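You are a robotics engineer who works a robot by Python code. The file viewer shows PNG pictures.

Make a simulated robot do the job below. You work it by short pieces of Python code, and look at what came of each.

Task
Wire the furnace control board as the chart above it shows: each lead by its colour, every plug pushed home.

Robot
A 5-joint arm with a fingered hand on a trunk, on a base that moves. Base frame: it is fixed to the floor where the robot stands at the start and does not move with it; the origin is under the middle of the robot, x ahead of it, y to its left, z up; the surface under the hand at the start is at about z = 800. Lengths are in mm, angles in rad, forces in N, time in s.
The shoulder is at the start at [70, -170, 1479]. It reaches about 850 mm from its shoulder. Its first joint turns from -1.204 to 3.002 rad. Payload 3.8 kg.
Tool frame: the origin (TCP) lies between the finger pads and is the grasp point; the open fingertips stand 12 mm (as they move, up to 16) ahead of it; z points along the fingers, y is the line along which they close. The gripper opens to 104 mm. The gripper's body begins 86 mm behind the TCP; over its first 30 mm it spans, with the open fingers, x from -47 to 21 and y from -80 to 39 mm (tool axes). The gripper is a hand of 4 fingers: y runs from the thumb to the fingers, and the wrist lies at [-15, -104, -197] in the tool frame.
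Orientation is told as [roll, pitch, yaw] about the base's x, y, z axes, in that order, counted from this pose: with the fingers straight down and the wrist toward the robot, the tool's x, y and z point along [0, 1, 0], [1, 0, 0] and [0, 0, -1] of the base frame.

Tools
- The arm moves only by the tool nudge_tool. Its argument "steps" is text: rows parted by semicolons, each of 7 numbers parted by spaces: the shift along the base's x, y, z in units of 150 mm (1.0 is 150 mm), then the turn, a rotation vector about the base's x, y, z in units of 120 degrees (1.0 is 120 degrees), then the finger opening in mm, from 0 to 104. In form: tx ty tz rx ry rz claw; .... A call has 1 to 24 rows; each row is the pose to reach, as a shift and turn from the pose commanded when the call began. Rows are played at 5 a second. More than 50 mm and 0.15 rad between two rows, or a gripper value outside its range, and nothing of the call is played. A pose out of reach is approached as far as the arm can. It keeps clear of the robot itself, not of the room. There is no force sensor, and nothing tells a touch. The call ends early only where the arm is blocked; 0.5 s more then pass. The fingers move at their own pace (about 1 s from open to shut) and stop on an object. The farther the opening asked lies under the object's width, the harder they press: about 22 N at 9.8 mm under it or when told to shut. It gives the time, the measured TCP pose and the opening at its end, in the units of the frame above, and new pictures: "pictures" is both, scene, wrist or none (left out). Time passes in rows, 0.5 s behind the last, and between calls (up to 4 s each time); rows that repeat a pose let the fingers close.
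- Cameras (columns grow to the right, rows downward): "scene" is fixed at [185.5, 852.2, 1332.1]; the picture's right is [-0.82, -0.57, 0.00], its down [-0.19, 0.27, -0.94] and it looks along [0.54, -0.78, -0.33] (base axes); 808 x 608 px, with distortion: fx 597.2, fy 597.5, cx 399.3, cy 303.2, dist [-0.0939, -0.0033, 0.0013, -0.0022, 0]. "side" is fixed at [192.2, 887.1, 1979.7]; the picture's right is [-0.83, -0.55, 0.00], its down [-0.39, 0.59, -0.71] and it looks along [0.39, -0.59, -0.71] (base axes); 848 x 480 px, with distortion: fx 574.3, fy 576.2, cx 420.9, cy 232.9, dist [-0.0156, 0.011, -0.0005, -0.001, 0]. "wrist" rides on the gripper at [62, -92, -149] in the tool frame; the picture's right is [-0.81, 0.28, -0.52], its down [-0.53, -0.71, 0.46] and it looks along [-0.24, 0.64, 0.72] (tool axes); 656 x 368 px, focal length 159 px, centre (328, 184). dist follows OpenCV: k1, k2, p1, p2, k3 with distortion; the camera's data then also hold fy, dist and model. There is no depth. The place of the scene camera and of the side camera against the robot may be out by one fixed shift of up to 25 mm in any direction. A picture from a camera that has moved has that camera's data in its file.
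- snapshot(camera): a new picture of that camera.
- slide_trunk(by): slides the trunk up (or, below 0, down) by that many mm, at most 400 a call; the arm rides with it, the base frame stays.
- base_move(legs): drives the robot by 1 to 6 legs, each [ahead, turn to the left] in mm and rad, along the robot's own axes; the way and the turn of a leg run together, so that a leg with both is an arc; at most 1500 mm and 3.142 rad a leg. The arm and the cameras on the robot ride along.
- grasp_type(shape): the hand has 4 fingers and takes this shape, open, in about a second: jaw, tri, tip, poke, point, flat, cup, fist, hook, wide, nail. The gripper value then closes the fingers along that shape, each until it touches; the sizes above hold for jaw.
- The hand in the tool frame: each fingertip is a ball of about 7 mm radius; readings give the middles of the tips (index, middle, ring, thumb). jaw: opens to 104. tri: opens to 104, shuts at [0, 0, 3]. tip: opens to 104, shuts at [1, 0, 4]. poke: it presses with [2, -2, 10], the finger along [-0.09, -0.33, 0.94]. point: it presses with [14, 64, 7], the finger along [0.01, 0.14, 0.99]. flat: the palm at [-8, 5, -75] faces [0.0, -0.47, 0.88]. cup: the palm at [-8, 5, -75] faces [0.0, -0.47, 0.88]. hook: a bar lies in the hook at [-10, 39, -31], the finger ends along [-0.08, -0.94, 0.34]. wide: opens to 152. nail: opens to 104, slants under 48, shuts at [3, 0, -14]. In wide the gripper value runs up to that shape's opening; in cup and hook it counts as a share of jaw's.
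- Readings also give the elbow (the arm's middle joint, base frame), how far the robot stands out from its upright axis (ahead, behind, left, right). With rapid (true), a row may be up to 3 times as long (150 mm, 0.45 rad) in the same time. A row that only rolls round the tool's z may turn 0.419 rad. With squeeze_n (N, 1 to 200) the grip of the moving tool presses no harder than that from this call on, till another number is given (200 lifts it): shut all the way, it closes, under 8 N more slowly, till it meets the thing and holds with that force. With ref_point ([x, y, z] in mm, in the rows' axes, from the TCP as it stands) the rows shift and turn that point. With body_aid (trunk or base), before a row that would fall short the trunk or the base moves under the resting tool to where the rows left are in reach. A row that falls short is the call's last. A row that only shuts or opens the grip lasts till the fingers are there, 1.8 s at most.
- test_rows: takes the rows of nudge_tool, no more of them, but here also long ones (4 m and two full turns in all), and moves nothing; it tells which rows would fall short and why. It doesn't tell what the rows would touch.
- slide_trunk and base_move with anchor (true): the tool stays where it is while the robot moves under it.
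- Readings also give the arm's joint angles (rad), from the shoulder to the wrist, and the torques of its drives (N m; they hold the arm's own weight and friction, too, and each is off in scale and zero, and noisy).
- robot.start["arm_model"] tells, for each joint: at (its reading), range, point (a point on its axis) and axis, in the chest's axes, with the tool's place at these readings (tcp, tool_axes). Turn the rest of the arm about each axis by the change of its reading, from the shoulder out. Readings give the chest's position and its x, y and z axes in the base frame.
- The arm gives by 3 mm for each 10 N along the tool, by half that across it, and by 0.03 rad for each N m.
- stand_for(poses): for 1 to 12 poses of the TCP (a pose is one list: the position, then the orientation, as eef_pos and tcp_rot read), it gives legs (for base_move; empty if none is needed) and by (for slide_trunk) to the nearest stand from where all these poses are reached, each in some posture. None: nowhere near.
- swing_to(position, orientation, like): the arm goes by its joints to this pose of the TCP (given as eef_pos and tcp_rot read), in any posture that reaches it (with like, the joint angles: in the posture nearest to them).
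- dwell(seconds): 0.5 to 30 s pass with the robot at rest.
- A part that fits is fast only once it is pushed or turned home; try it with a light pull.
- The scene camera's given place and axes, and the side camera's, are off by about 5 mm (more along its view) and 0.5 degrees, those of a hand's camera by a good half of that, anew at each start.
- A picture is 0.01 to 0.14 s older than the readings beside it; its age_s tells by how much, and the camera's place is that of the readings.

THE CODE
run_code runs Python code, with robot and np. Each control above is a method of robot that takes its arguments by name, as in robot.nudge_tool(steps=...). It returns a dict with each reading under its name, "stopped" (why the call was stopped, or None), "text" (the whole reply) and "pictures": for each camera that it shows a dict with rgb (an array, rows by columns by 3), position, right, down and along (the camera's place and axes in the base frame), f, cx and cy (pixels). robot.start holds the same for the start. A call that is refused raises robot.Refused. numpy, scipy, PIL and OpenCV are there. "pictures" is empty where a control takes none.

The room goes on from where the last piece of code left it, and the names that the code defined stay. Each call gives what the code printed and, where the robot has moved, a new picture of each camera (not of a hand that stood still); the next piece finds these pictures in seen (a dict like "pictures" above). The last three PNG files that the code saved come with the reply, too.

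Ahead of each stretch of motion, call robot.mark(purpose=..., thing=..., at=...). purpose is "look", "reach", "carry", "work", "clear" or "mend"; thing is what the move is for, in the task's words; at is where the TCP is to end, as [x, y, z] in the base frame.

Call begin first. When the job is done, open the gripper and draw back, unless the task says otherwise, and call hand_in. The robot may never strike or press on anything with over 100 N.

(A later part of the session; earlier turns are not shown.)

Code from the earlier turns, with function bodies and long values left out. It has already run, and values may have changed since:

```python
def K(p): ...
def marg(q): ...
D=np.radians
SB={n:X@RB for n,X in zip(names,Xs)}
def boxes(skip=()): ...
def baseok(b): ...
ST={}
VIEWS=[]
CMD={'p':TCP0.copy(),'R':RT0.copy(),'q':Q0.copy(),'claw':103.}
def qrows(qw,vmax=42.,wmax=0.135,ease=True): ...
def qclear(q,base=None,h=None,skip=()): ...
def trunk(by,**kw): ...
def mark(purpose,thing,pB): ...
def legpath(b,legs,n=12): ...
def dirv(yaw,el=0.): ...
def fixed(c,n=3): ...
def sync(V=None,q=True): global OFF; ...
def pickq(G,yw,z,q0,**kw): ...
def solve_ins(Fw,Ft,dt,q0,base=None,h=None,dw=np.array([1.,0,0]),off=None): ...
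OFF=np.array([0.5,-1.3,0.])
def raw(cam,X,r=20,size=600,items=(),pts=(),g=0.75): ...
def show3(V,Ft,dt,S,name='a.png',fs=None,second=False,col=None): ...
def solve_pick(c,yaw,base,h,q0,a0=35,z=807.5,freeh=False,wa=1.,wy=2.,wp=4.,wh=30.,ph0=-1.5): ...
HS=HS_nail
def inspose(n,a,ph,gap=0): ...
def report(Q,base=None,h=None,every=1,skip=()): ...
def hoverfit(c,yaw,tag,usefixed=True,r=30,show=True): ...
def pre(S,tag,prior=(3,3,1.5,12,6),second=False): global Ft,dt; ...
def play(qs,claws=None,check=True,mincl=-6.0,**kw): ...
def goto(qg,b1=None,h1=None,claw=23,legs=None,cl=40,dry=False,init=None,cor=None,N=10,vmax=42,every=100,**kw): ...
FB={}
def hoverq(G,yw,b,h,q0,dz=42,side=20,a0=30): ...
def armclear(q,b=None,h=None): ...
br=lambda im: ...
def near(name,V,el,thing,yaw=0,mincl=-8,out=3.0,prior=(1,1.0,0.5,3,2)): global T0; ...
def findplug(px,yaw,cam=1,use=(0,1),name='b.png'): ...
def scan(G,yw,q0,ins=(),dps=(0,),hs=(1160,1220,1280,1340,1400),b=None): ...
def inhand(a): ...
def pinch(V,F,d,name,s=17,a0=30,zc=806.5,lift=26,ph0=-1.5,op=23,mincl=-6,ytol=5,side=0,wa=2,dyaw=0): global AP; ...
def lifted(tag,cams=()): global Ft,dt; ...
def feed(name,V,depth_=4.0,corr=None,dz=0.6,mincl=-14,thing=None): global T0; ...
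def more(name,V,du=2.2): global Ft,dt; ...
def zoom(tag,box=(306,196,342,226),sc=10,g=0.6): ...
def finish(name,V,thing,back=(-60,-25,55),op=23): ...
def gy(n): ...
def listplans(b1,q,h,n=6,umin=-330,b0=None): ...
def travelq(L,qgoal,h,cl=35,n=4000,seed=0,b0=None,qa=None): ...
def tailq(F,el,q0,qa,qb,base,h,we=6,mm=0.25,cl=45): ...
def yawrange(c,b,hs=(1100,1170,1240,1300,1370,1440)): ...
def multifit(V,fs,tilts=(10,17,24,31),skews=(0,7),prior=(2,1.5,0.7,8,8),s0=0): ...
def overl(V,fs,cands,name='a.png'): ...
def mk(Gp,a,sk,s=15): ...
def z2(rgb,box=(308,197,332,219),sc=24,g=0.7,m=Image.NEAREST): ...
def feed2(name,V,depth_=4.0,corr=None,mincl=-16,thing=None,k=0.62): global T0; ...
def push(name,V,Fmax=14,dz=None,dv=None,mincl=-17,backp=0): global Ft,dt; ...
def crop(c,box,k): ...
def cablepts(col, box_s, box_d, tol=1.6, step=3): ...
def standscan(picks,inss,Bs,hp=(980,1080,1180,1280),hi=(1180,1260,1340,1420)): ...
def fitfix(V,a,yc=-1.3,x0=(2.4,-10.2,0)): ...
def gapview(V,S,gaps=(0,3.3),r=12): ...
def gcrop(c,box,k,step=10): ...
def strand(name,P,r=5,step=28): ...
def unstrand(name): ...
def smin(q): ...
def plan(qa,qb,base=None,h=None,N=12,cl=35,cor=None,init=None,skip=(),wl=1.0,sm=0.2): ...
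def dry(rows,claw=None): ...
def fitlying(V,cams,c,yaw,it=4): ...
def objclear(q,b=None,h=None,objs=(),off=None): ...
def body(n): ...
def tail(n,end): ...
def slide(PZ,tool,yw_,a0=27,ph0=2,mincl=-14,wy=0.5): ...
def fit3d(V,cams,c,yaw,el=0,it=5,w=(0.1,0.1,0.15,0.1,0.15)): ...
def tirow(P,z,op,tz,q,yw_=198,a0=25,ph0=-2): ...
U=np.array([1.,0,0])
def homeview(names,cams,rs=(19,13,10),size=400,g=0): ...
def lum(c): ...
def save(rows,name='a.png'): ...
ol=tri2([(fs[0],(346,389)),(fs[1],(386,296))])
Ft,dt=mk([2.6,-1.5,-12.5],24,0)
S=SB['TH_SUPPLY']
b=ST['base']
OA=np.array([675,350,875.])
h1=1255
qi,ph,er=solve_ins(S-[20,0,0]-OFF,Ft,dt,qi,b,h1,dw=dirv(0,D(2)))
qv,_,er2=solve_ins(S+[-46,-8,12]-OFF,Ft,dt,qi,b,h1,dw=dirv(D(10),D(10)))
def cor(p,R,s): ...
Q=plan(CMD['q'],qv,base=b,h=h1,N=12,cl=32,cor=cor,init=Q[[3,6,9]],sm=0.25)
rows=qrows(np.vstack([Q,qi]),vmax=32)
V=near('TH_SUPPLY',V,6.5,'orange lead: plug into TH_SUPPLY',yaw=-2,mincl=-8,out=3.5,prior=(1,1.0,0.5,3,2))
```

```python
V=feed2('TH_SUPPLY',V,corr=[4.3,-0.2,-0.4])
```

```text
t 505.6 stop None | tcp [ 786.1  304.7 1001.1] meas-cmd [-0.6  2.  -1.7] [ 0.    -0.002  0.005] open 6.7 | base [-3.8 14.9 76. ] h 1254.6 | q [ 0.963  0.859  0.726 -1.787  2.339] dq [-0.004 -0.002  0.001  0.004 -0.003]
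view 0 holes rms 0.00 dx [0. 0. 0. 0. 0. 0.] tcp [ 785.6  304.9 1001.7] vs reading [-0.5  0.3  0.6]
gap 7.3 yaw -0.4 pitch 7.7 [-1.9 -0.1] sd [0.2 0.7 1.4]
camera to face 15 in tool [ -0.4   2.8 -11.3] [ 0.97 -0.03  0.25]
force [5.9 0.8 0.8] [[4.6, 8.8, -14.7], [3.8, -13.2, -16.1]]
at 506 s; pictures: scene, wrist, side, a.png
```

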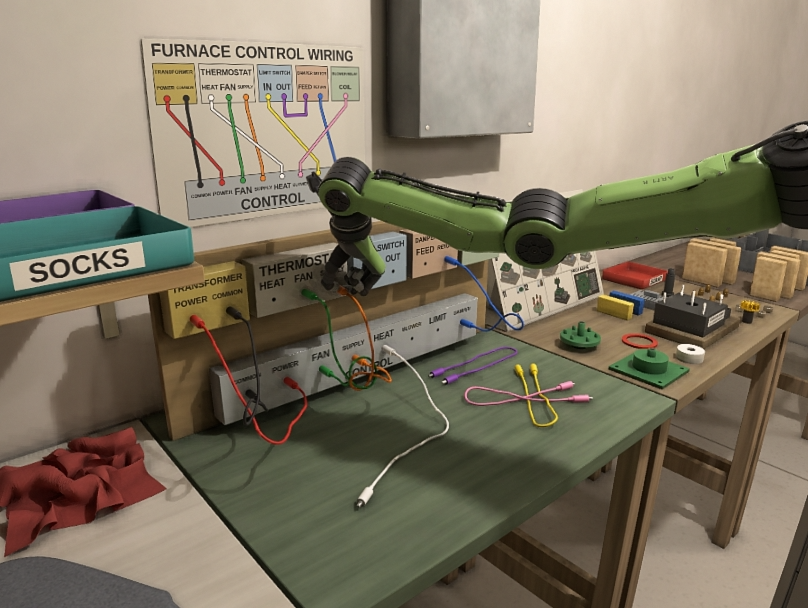

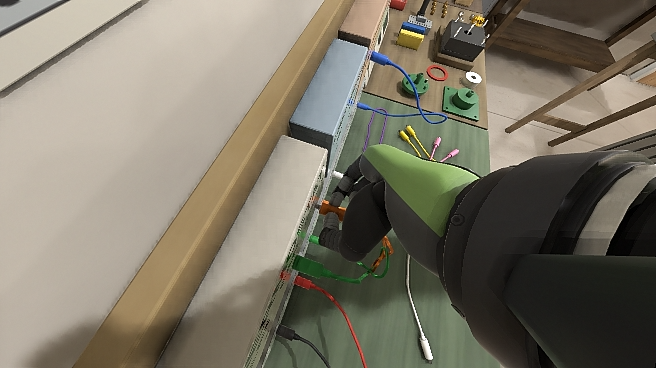

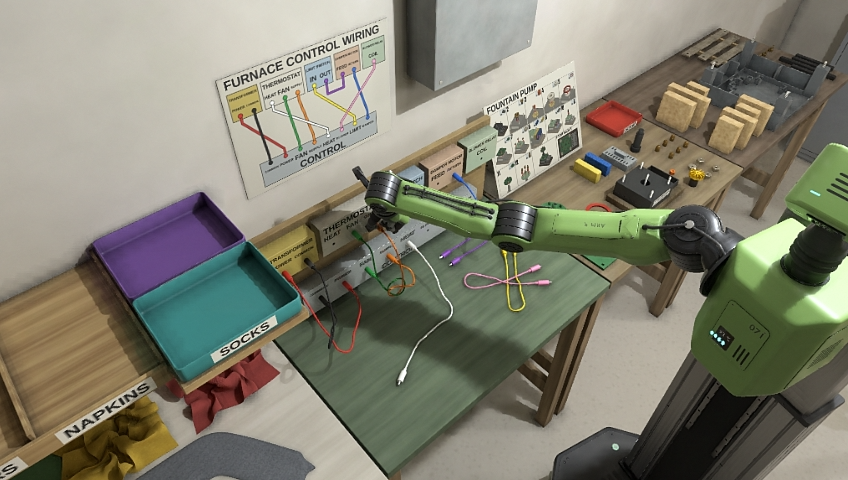

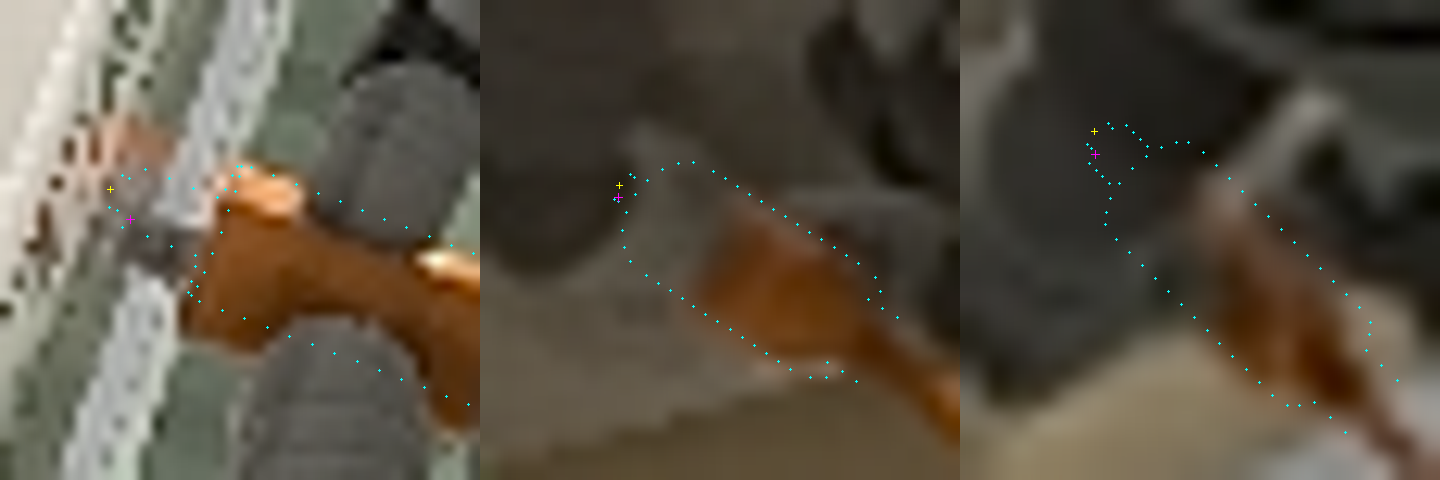

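```python
V['gap']=6.3; V['dw']=dirv(D(-1),D(4)); V['Fw']=S-6.3*V['dw']
V=push('TH_SUPPLY',V,Fmax=14,dz=2.6,dv=-0.3); save([[gapview(V,S)]],'b.png')
```

```text
push [10.8 -0.3  2.6]
t 506.7 stop None | tcp [ 795.   305.  1003.3] meas-cmd [-1.1  0.4 -2.4] [-0.003  0.004 -0.001] open 5.4 | base [-5.5 16.8 76. ] h 1254.2 | q [ 1.012  0.866  0.654 -1.737  2.327] dq [-0.002 -0.004 -0.    -0.004  0.002]
view 0 holes rms 0.00 dx [0. 0. 0. 0. 0. 0.] tcp [ 794.3  305.4 1003.6] vs reading [-0.6  0.4  0.3]
gap 0.3 yaw 2.1 pitch -1.2 [ 1.3 -0.2] sd [0.2 1.1 1.5]
camera to face 5 in tool [ -2.1   0.2 -12.5] [ 0.91 -0.03  0.4 ]
force [12.8  2.2  2.1] [[2.9, 9.0, -12.6], [0.8, -12.1, -15.0]]
at 507 s; pictures: scene, wrist, side, a.png, b.png
```

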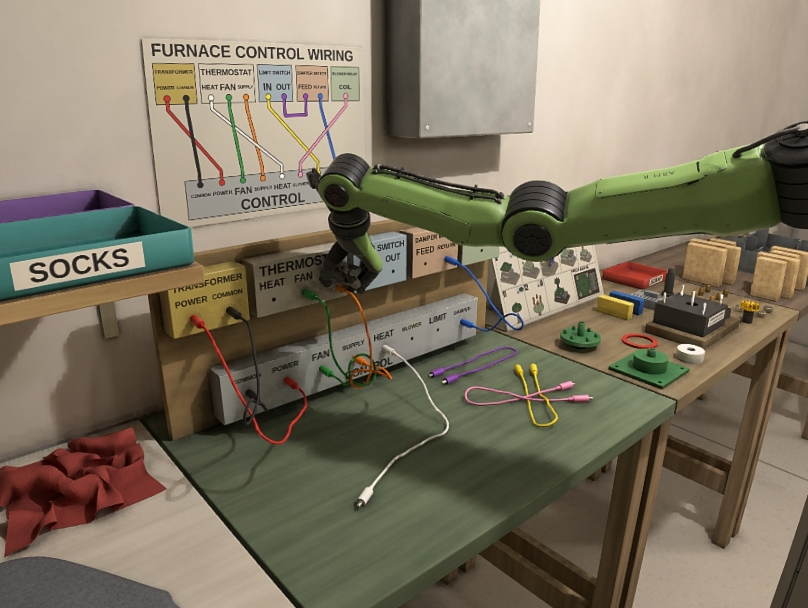

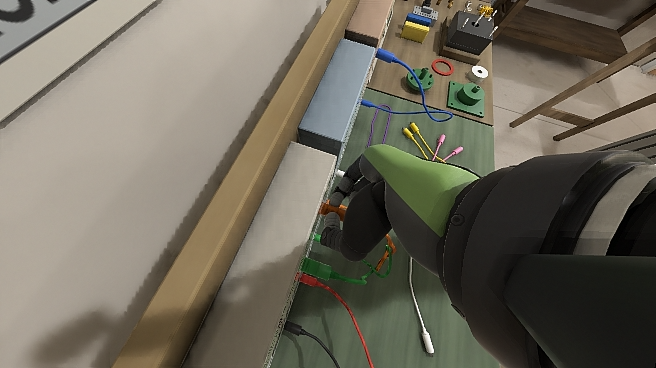

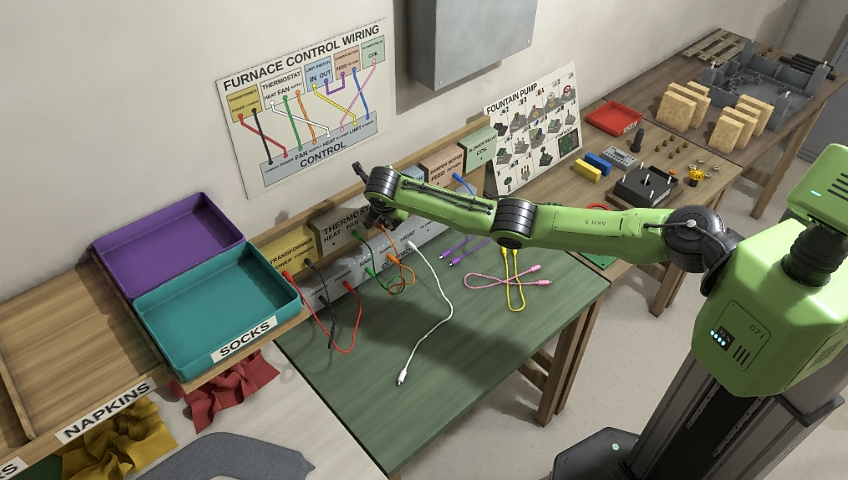

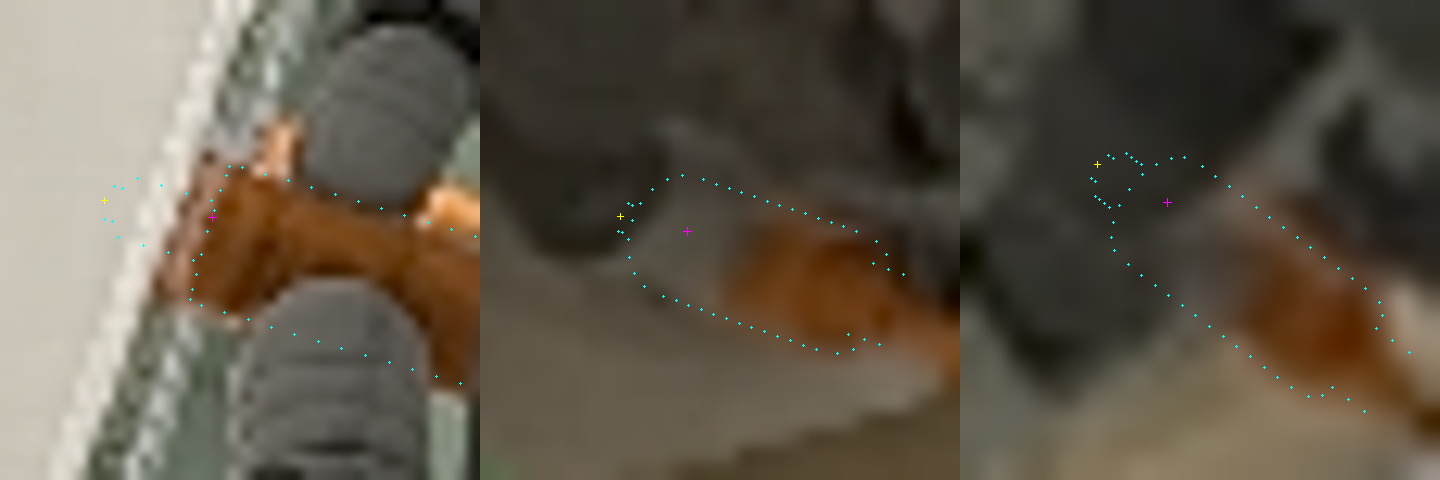

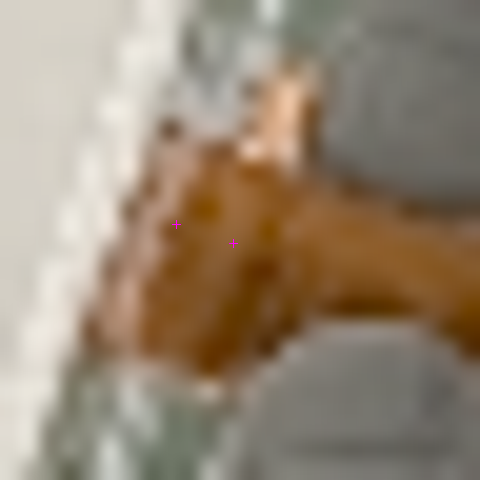

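```python
V['f']=np.array([12.5,3.0,2.]); V=finish('TH_SUPPLY',V,'orange lead: plug in TH_SUPPLY',back=(-70,-12,60))
```

```text
t 507.7 stop None | tcp [ 790.6  303.6 1002.2] meas-cmd [0.7 2.5 0. ] [0.004 0.001 0.003] open 5.4 | base [-2.7 15.1 75.9] h 1254.5 | q [ 0.976  0.864  0.712 -1.778  2.335] dq [ 0.004 -0.    -0.004  0.004 -0.001]
view 0 holes rms 0.00 dx [0. 0. 0. 0. 0. 0.] tcp [ 789.8  303.2 1003.5] vs reading [-0.8 -0.4  1.3]
gap 1.4 yaw -0.1 pitch 0.8 [ 0.7 -0.1] sd [0.3 0.7 1.4]
pull force [-3.2 -0.  -0.6]
t 510.9 stop None | tcp [ 728.   288.7 1057.3] meas-cmd [ 1.3  0.9 -0.8] [0.001 0.001 0.003] open 23.9 | base [-3.  15.1 76. ] h 1254.5 | q [ 0.199  1.054  1.742 -1.857  2.787] dq [ 0.001 -0.002 -0.006  0.01  -0.002]
view 5 holes rms 0.10 dx [-1.417 -1.866  1.301  0.001  0.     0.001] tcp [ 727.5  288.7 1057. ] vs reading [-0.5 -0.  -0.3]
gap 0.3 yaw 0.2 pitch 2.9 [-0.3  0.3] sd [0.3 0.5 0.9]
camera to face 190 in tool [-4.8 19.4 72.8] [0.57 0.36 0.74]
at 511 s; pictures: scene, wrist, side, a.png
```

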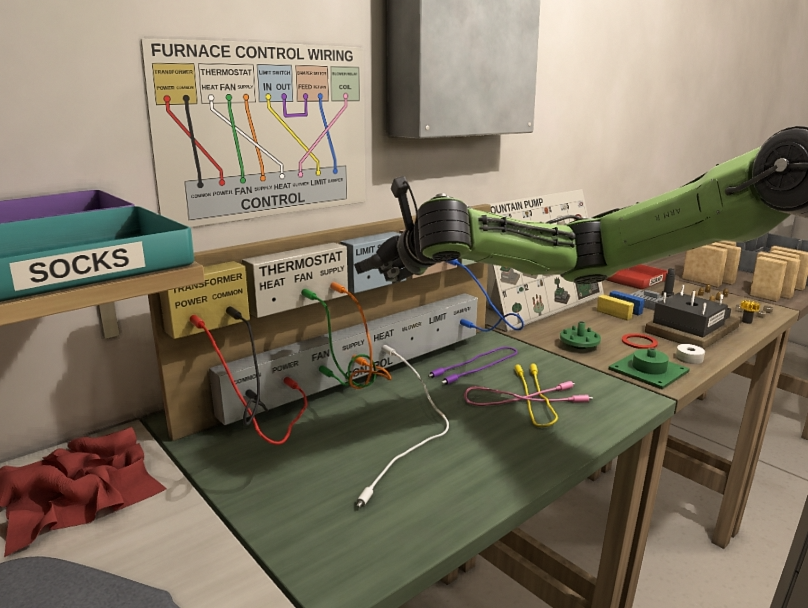

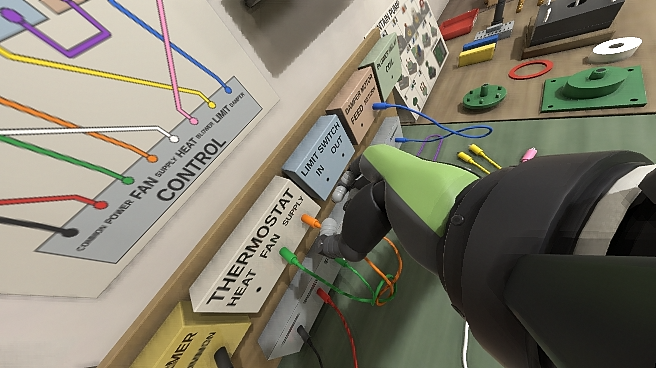

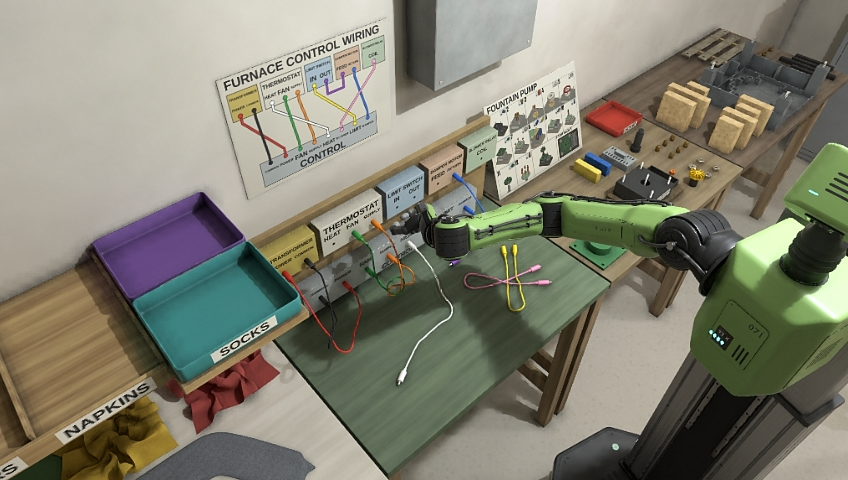

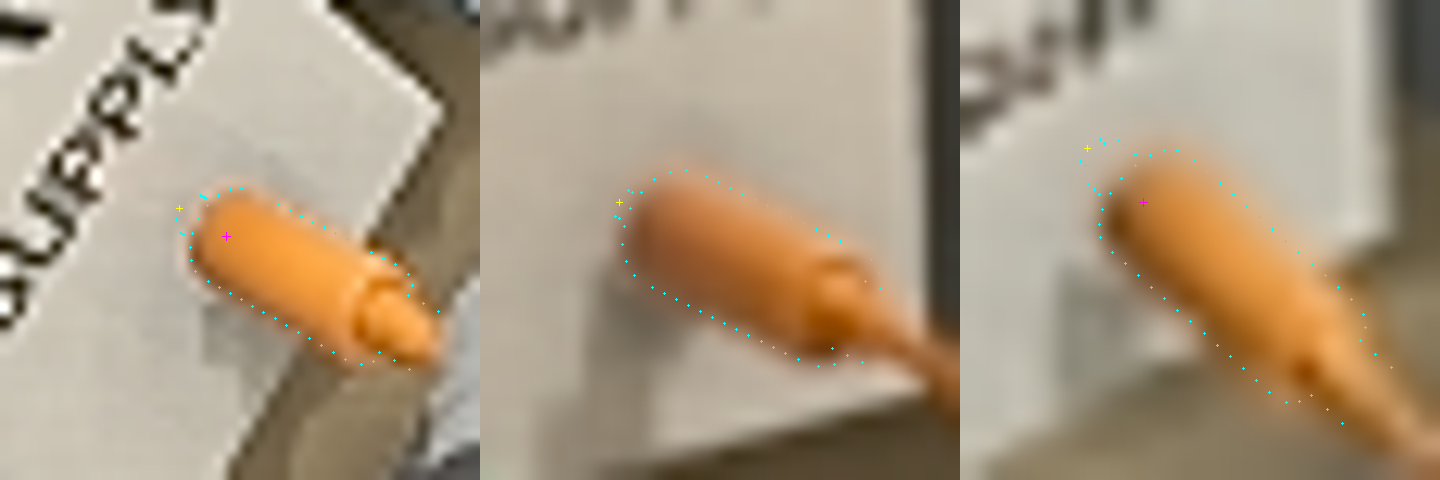

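```python
vs=[v for v in VIEWS if v.get('tag') in ('push TH_SUPPLY','pull TH_SUPPLY')]
fs=[fixed('scene',5),fixed('side',5)]
save([[raw(v['cam'],S-[5,0,0],r=16,size=400,g=0.6) for v in vs]+[raw(c,SB['C_SUPPLY']-12*U,r=r_,size=400,items=[(SB['C_SUPPLY'],U)]) for c,r_ in zip(fs,(13,10))]],'a.png')
FB['white2']=findplug([527,446,806],121)[:2]
save([[gcrop(fs[0],(225,275,455,455),4),gcrop(fs[1],(305,215,460,335),5)]],'c.png')
```

```text
plug front [518.3 459.2 805.5] yaw 119.0
at 511 s; pictures: a.png, b.png, c.png
```

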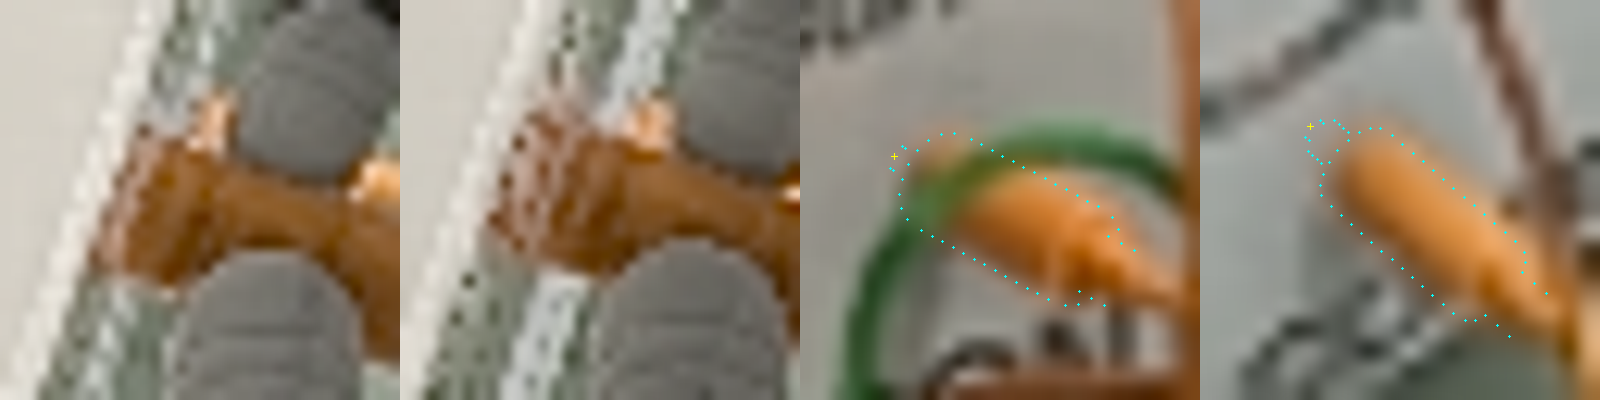

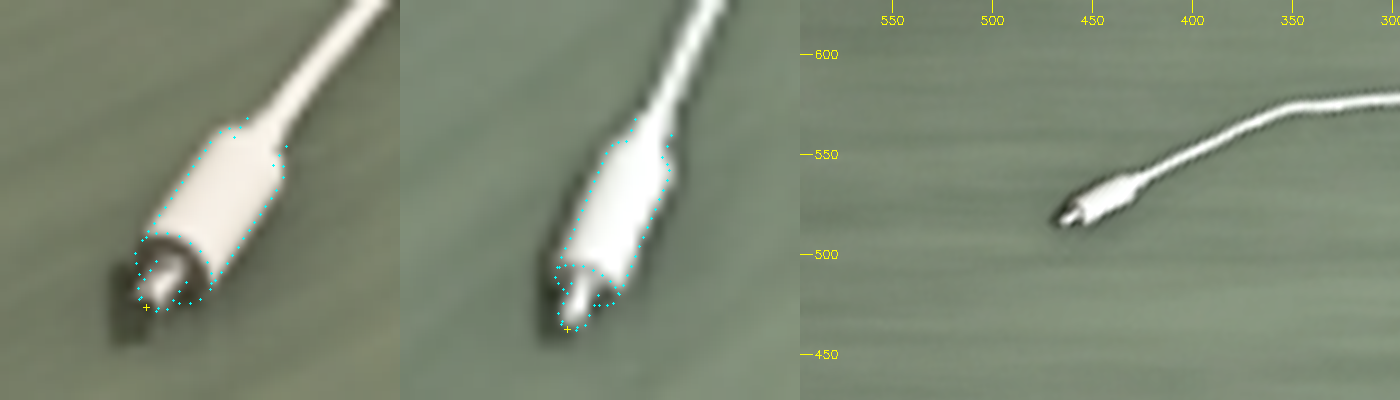

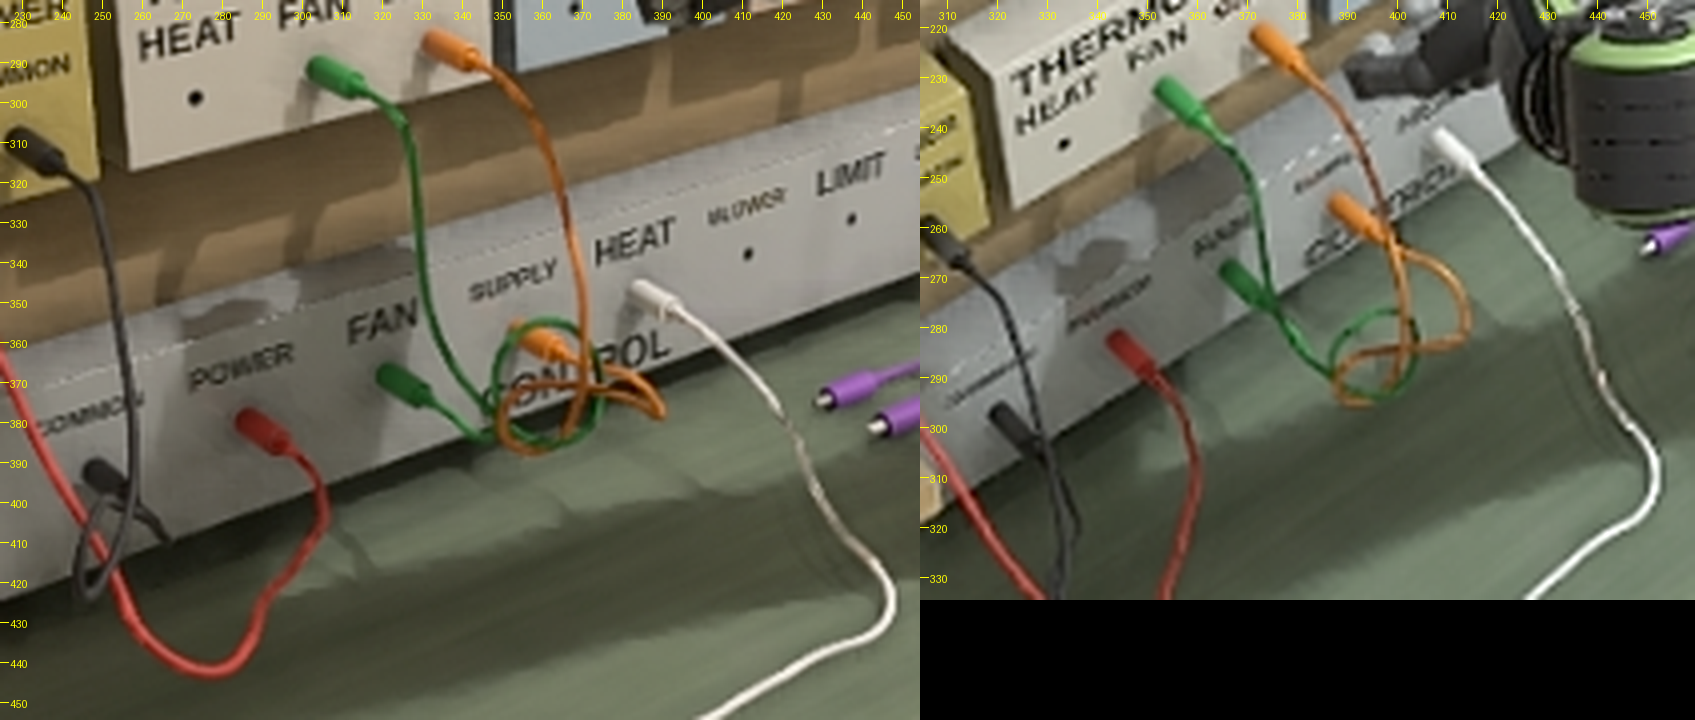

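```python
G,yw=gy('white2'); S=SB['TH_HEAT']; b0=ST['base'].copy()
strand('green',[(770,359,1012),(735,362,1000),(700,368,950),(680,360,895),(660,330,890),(700,340,865),(770,332,861)],r=7,step=40)
strand('orange',[(770,260,861),(715,255,860),(690,290,870),(655,350,885),(680,320,930),(720,305,995),(770,301,1012)],r=7,step=40)
Fp,dp_=mk([2.5,-1.3,-11.5],26,0)
for ph in (0,5,10,15,20):
    p,R=inspose('TH_HEAT',26,ph); hs=p+HS[:,:3]@R.T; B,nm=boxes(('upper','ctrl','table')); dd=np.linalg.norm(np.maximum(np.maximum(B[:,0::2]-hs[:,None],hs[:,None]-B[:,1::2]),0),axis=-1)-HS[:,3:]
    print(ph,[(nm[j],round(dd[:,j].min()),int(dd[:,j].argmin())) for j in np.argsort(dd.min(0))[:4]])
res=[]
for d1 in (120,160,200,240,280,320):
  for t1 in (-0.3,-0.15,0,0.15,0.3):
    b=legpath(b0,[[d1,t1]],6)[-1]
    if not baseok(b[None]).all(): continue
    I=[(solve_ins(S,Fp,dp_,np.array([0.8,0.8,1.0,-1.8,2.4]),b,h),h) for h in (1260,1320,1380)]; I=[(r[1],h,r[0]) for r,h in I if r[2]<0.1 and marg(r[0])>0.12 and r[0][2]>0.5]
    if not I or not -2<I[0][0]<16: continue
    best=None
    for h in (1100,1160,1220,1280,1340,1400):
        for seed in ([0.1,0.5,1.7,-1.0,1.2],[-0.7,1.6,1.9,-0.3,2.2]):
            q,_,e,er=solve_pick(G,yw,b,h,np.array(seed),a0=28,z=806.5,wa=1.5,wy=1.5); c=np.hypot(e[0]-28,e[1])+er*10+abs(e[2]+1.5)
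            if best is None or c<best[0]: best=(round(c,1),h,e.tolist(),q.round(2).tolist(),round(smin(q),2))
    print(d1,t1,(b*[1,1,57.3]).round(),I[0][:2],best)
```

```text
0 [('green#0', 3, 10), ('TH_FAN', 5, 10), ('green#1', 16, 14), ('loopL2', 24, 5)]
5 [('green#0', 0, 10), ('TH_FAN', 3, 10), ('green#1', 13, 14), ('loopL2', 26, 5)]
10 [('green#0', -1, 10), ('TH_FAN', 2, 10), ('green#1', 11, 14), ('loopL2', 28, 5)]
15 [('green#0', -1, 10), ('TH_FAN', 1, 1), ('green#1', 8, 14), ('loopL2', 30, 5)]
20 [('green#0', -1, 10), ('TH_FAN', -1, 1), ('green#1', 6, 14), ('loopL2', 33, 5)]
120 0 [ 26. 132.  76.] (15.2, 1320) (np.float64(1.3), 1160, [27.4, -1.0, -1.6], [-0.79, 1.6, 2.08, -0.73, 2.5], np.float64(0.18))
120 0.15 [ 17. 133.  85.] (6.1, 1320) (np.float64(0.1), 1340, [27.9, 0.1, -1.5], [-0.5, 0.8, 1.52, -0.37, 1.76], np.float64(0.39))
160 0 [ 36. 170.  76.] (9.1, 1380) (np.float64(0.6), 1220, [27.5, -0.1, -1.4], [-0.71, 1.19, 2.01, -0.65, 2.08], np.float64(0.23))
200 -0.15 [ 60. 205.  67.] (13.4, 1380) (np.float64(2.6), 1160, [30.1, 1.2, -1.6], [-0.73, 1.39, 2.22, -0.71, 2.19], np.float64(0.21))
200 0 [ 46. 209.  76.] (2.1, 1380) (np.float64(0.8), 1340, [27.9, 0.6, -1.3], [-0.57, 0.74, 1.66, -0.37, 1.61], np.float64(0.41))
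at 511 s; pictures: none, as the robot has not moved
```

```python
L=[[135,0.12]]; b1=legpath(b0,L,6)[-1]; print((b1*[1,1,57.3]).round())
for h in (1300,1320,1340,1360):
    q,_,e,er=solve_pick(G,yw,b1,h,np.array([-0.5,0.8,1.52,-0.37,1.76]),a0=28,z=806.5,wa=1.5,wy=1.5); r=solve_ins(S,Fp,dp_,np.array([0.8,0.8,1.0,-1.8,2.4]),b1,h); print(h,e,q.round(2),r[0].round(2),r[1:],armclear(r[0],b1,h))
h1=1340; qh=hoverq(G,yw,b1,h1,np.array([-0.5,0.8,1.52,-0.37,1.76]),dz=48,side=19,a0=28)
rows=goto(qh,h1=h1,legs=L,dry=True,every=3); dry(rows)
```

```text
[ 22. 148.  83.]
1300 [26.7  0.8 -1. ] [-0.61  0.94  1.7  -0.48  1.88] [ 0.66  0.95  0.83 -1.86  2.44] (4.5, 0.0) (96, 257)
1320 [27.5  0.6 -1.3] [-0.56  0.86  1.62 -0.42  1.8 ] [ 0.65  0.93  0.78 -1.81  2.46] (4.7, 0.0) (96, 254)
1340 [27.9  0.2 -1.4] [-0.51  0.79  1.55 -0.38  1.73] [ 0.65  0.91  0.74 -1.76  2.48] (5.1, 0.0) (97, 251)
1360 [28.1 -0.3 -1.6] [-0.46  0.73  1.46 -0.33  1.67] [ 0.64  0.89  0.68 -1.7   2.5 ] (5.8, 0.0) (98, 249)
hover [-0.66  0.97  1.82 -0.63  1.88] [22.   0.5 -0.6] 0.0 ((51.4, 17, 'loopL'), 255)
0 [ 0.15  1.05  1.75 -1.82  2.75] tcp [ 724.  290. 1127.] yaw 21 el 27 elbow [ 478.   24. 1178.] cl 86 self 269
3 [-0.07  1.04  1.79 -1.64  2.58] tcp [ 698.  286. 1045.] yaw 42 el 17 elbow [ 466.  -12. 1166.] cl 56 self 267
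6 [-0.27  1.02  1.81 -1.42  2.39] tcp [661. 274. 968.] yaw 60 el 5 elbow [ 455.  -47. 1162.] cl 40 self 266
9 [-0.44  1.01  1.83 -1.14  2.2 ] tcp [611. 268. 907.] yaw 80 el -4 elbow [ 445.  -77. 1164.] cl 50 self 263
12 [-0.59  0.98  1.82 -0.81  1.99] tcp [550. 254. 858.] yaw 102 el -8 elbow [ 433. -104. 1167.] cl 53 self 258
rows 15 min clear 39.4 self 255 marg 0.18
legs [[135.0, 0.12]] clear 41 tcp range [511. 243. 839.] [517. 436. 839.] end [ 21.9 147.8  82.8]
smin 0.27 every row is in reach
at 511 s; pictures: scene, wrist, side
```

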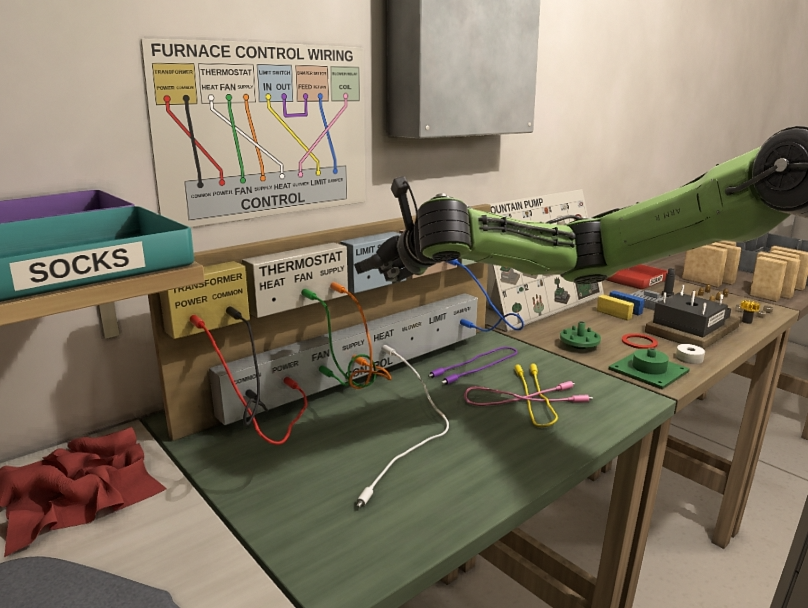

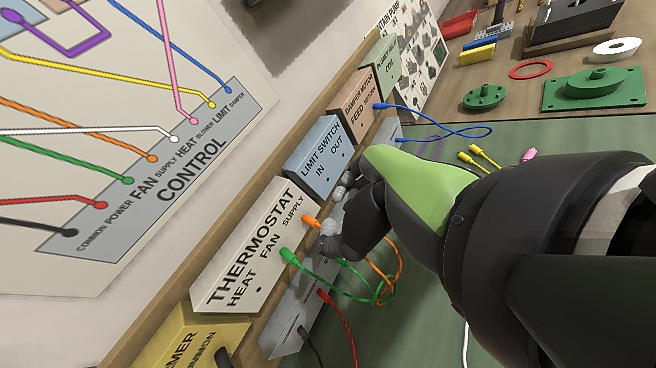

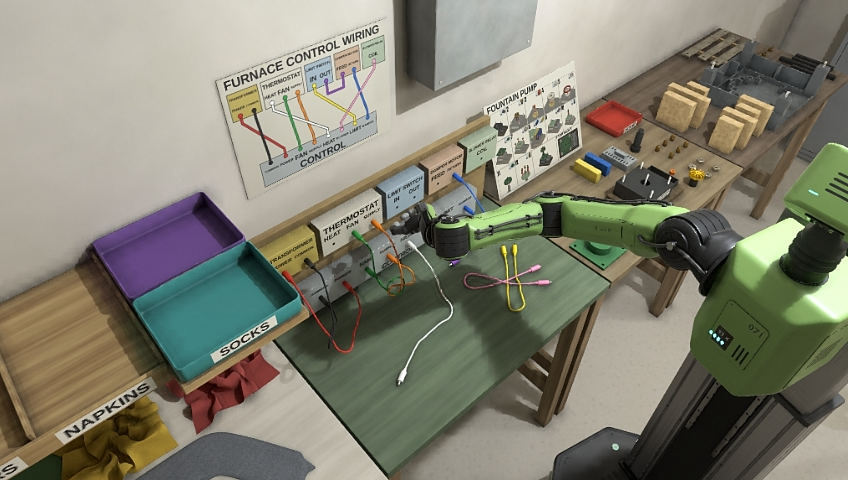

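```python
h1=1325; qh=hoverq(G,yw,b1,h1,qh,dz=44,side=19,a0=28)
mark('reach','white lead: second plug',[G[0],G[1],835])
goto(qh,h1=h1,legs=L,claw=23)
V,F,d=hoverfit(FB['white2'][0]-13.75*FB['white2'][1],yw,'hover white2'); sync(V)
print(pickq(F-17*d,np.arctan2(d[1],d[0]),806.2,CMD['q'],a0=29,wa=2,wy=1.5), solve_ins(S,Fp,dp_,np.array([0.8,0.8,1.0,-1.8,2.4])))
```

```text
hover [-0.68  1.02  1.86 -0.67  1.93] [21.3  0.2 -0.6] 0.0 ((47.4, 5, 'table'), 262)
0 [ 0.15  1.05  1.75 -1.83  2.75] tcp [ 724.  289. 1112.] yaw 21 el 27 elbow [ 478.   24. 1163.] cl 79 self 269
rows 15 min clear 37.6 self 261 marg 0.18
legs [[135.0, 0.12]] clear 38 tcp range [511. 243. 835.] [517. 436. 835.] end [ 21.9 147.8  82.8]
t 512.3 stop None | tcp [ 730.   287.2 1127.2] meas-cmd [ 1.5 -2.2  0.1] [-0.004  0.003 -0.005] open 23.9 | base [-2.6 15.6 76. ] h 1324.5 | q [ 0.201  1.054  1.74  -1.861  2.786] dq [ 0.002  0.    -0.002 -0.004 -0.001]
t 515.8 stop None | tcp [516.1 244.1 835.3] meas-cmd [-0.7  1.1  0.5] [-0.002 -0.003 -0.003] open 24.2 | base [-2.9 15.4 76. ] h 1324.5 | q [-0.679  1.016  1.868 -0.688  1.923] dq [ 0.005 -0.003  0.009 -0.016 -0.006]
t 517.7 stop None | tcp [507.9 435.4 835.8] meas-cmd [-1.1  0.3  0.8] [-0.006 -0.004 -0.003] open 24.2 | base [ 21.1 144.8  83. ] h 1324.4 | q [-0.684  1.021  1.868 -0.686  1.929] dq [-0.     0.002  0.009 -0.014 -0.   ]
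view 1 holes rms 0.01 dx [ 0.03  -0.045 -0.692 -0.     0.001 -0.   ] tcp [507.1 435.9 835.6] vs reading [-0.8  0.5 -0.2]
plug front [519.1 458.5 805.5] yaw 118.9 moved [ 0.7 -0.7 -0. ]
(array([-0.551,  0.851,  1.591, -0.381,  1.805]), array([28.7,  0.8, -1.2]), 0.0) (array([ 0.66 ,  0.929,  0.759, -1.789,  2.463]), 5.2, 0.0)
at 518 s; pictures: scene, wrist, side, a.png
```

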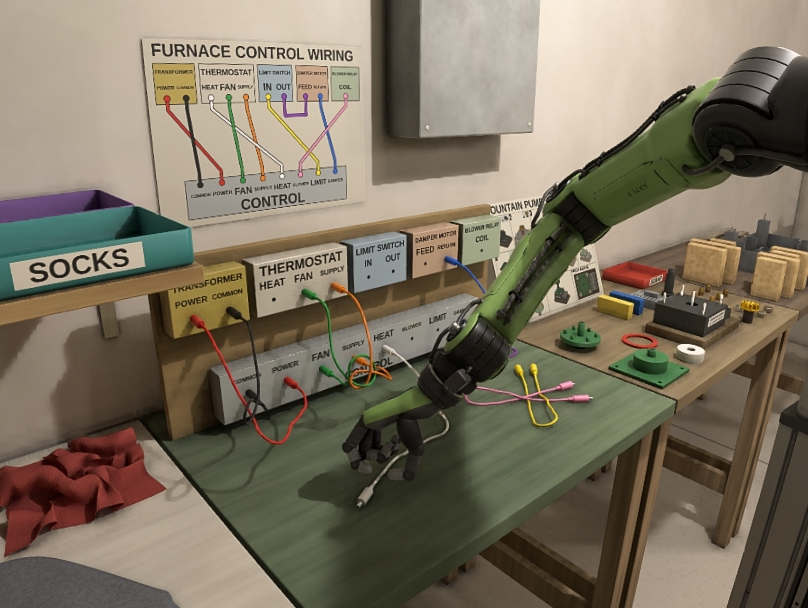

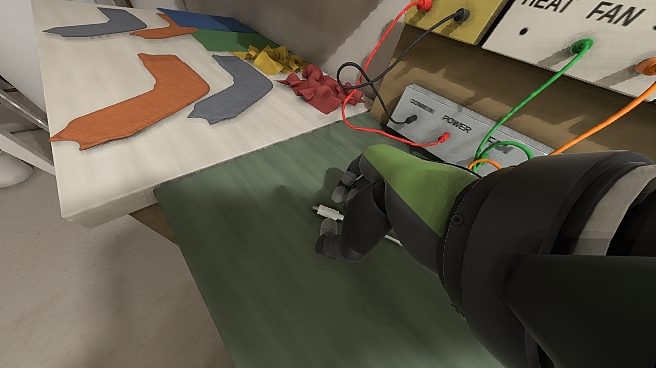

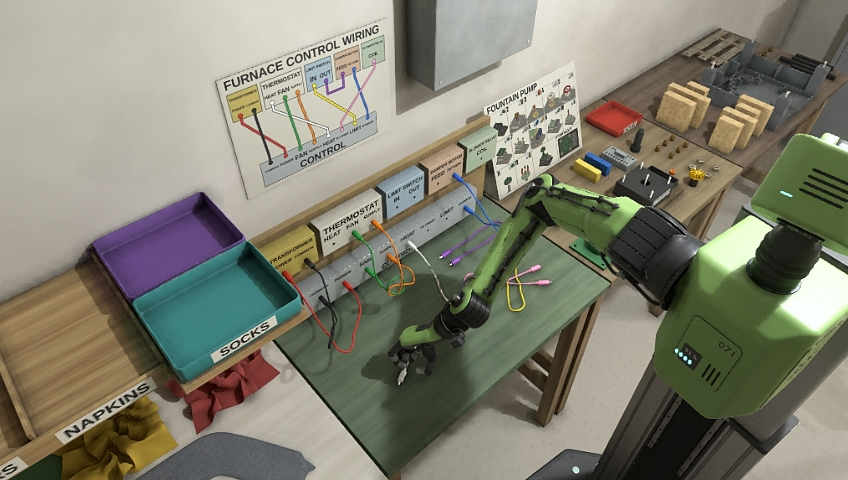

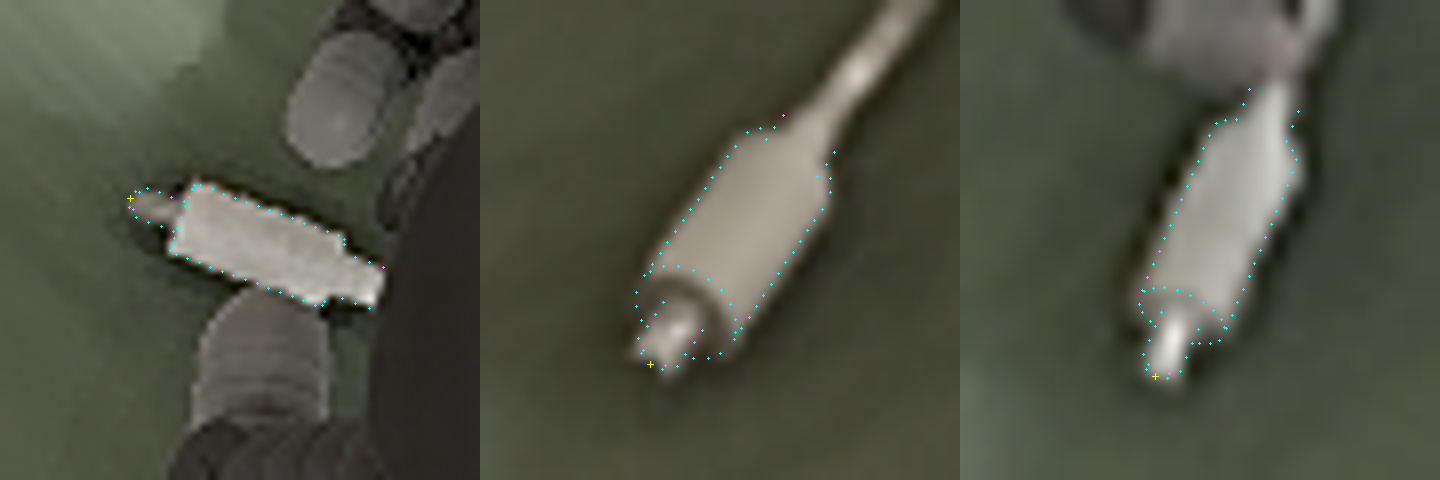

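```python
Gp=pinch(V,F+0.5*d,d,'white lead: second plug',s=18,a0=29,zc=805.6,ph0=-1.5)
V=lifted('lifted white2',cams=(0,1))
```

```text
pick [-0.55  0.85  1.59 -0.38  1.8 ] [28.7  0.8 -1.2] 0.0 ((1.9, 15, 'table'), 237)
t 519.6 stop None | tcp [527.5 449.  793.6] meas-cmd [ 1.3 -0.3  2.5] [0.003 0.003 0.007] open 24.3 | base [ 20.2 146.2  83. ] h 1323.3 | q [-0.559  0.86   1.593 -0.374  1.813] dq [-0.008  0.01   0.005  0.005  0.009]
tips z [807.1 808.5]
t 521.1 stop None | tcp [527.  449.1 794. ] meas-cmd [ 1.1 -0.5  2.8] [0.003 0.001 0.006] open 8.7 | base [ 20.  146.4  83. ] h 1323.3 | q [-0.555  0.857  1.592 -0.374  1.81 ] dq [-0.004  0.007  0.004  0.005  0.006]
tips [[4.7, 9.7, -14.8], [4.1, -12.6, -15.8]]
t 522.3 stop None | tcp [527.  447.3 819.5] meas-cmd [-1.6 -0.4 -0.4] [-0.003 -0.002 -0.   ] open 7.7 | base [ 22.  146.6  83. ] h 1325.4 | q [-0.628  0.969  1.686 -0.431  1.937] dq [ 0.002  0.     0.003 -0.008 -0.002]
view 0 holes rms 0.00 dx [0. 0. 0. 0. 0. 0.] tcp [527.7 447.4 818.8] vs reading [ 0.8  0.1 -0.7]
in hand: moved [ 0.4 -2.3 -0.6  1.5 -1.2] sd [0.2 0.4 0.2 1.3 0.8] | s=-15 pt [  2.4  -1.6 -12.3] tilt 30.2 skew -1.2
pinch at s=-15.0, plug axis 1.6 mm beyond the tips
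at 522 s; pictures: scene, wrist, side, a.png
```

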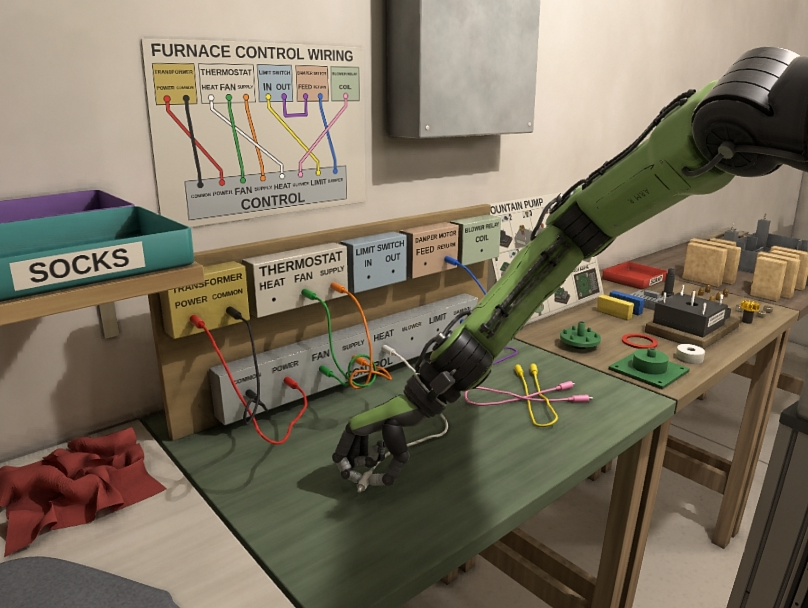

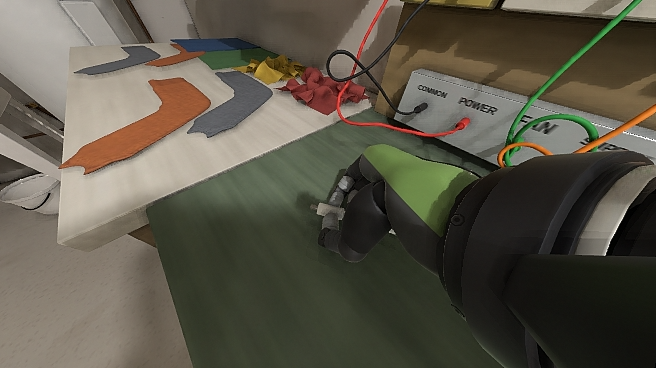

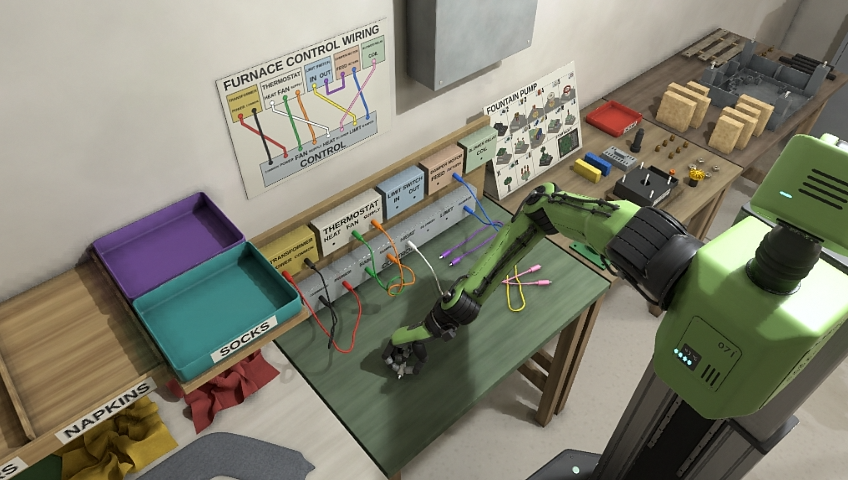

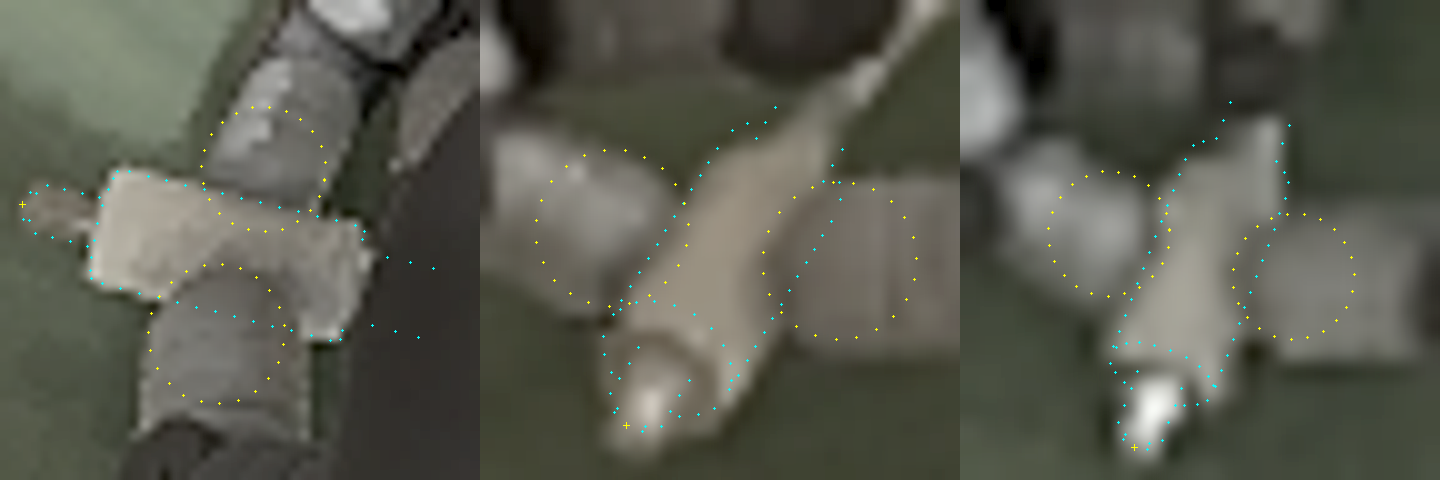

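```python
sync(V); Ft,dt=mk([2.6,-1.4,-12.0],29,-0.8)
qi,ph,er=solve_ins(S-[26,0,-1],Ft,dt,np.array([0.66,0.93,0.76,-1.79,2.46]),dw=dirv(0,D(-1))); qv,_,er2=solve_ins(S+[-52,2,22],Ft,dt,qi,dw=dirv(D(6),D(7))); print(qi.round(2),ph,er,qv.round(2),er2,qclear(qi),qclear(qv))
def cor(p,R,s): return np.r_[np.maximum(np.interp(s,[0,0.25,0.7,1],[820,900,1020,1020])-p[:,2],0)/6,np.maximum(p[:,1]-460,0)/8]
Q=plan(CMD['q'],qv,N=12,cl=35,cor=cor,sm=0.25); rows=qrows(np.vstack([Q,qi]),vmax=32); report(rows,every=3); dry(rows)
```

```text
[ 0.56  0.91  0.93 -1.92  2.53] 2.1 0.0 [ 0.34  0.94  1.26 -2.    2.62] 5.19 ((2.7, 10, 'green#0'), 249) ((14.7, 10, 'green#0'), 251)
0 [-0.62  0.97  1.74 -0.52  1.96] tcp [526. 454. 828.] yaw 118 el -3 elbow [ 467.   75. 1153.] cl 31 self 256
3 [-0.57  0.99  1.95 -0.99  2.05] tcp [526. 463. 872.] yaw 104 el -7 elbow [ 472.   87. 1154.] cl 40 self 252
6 [-0.46  1.01  2.12 -1.46  2.17] tcp [537. 462. 934.] yaw 87 el -8 elbow [ 477.  107. 1150.] cl 37 self 224
9 [-0.28  1.04  2.05 -1.76  2.3 ] tcp [602. 461. 995.] yaw 66 el -1 elbow [ 488.  142. 1153.] cl 50 self 240
12 [-0.05  1.04  1.83 -1.88  2.43] tcp [ 676.  461. 1038.] yaw 45 el 8 elbow [ 492.  181. 1154.] cl 41 self 266
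15 [ 0.18  1.    1.52 -1.93  2.54] tcp [ 735.  444. 1048.] yaw 23 el 11 elbow [ 490.  222. 1151.] cl 35 self 262
18 [ 0.41  0.93  1.16 -1.99  2.61] tcp [ 753.  415. 1015.] yaw 2 el 4 elbow [ 481.  269. 1150.] cl 8 self 250
rows 21 min clear 2.7 self 224 marg 0.01
smin 0.24 every row is in reach
at 522 s; pictures: scene, wrist, side
```

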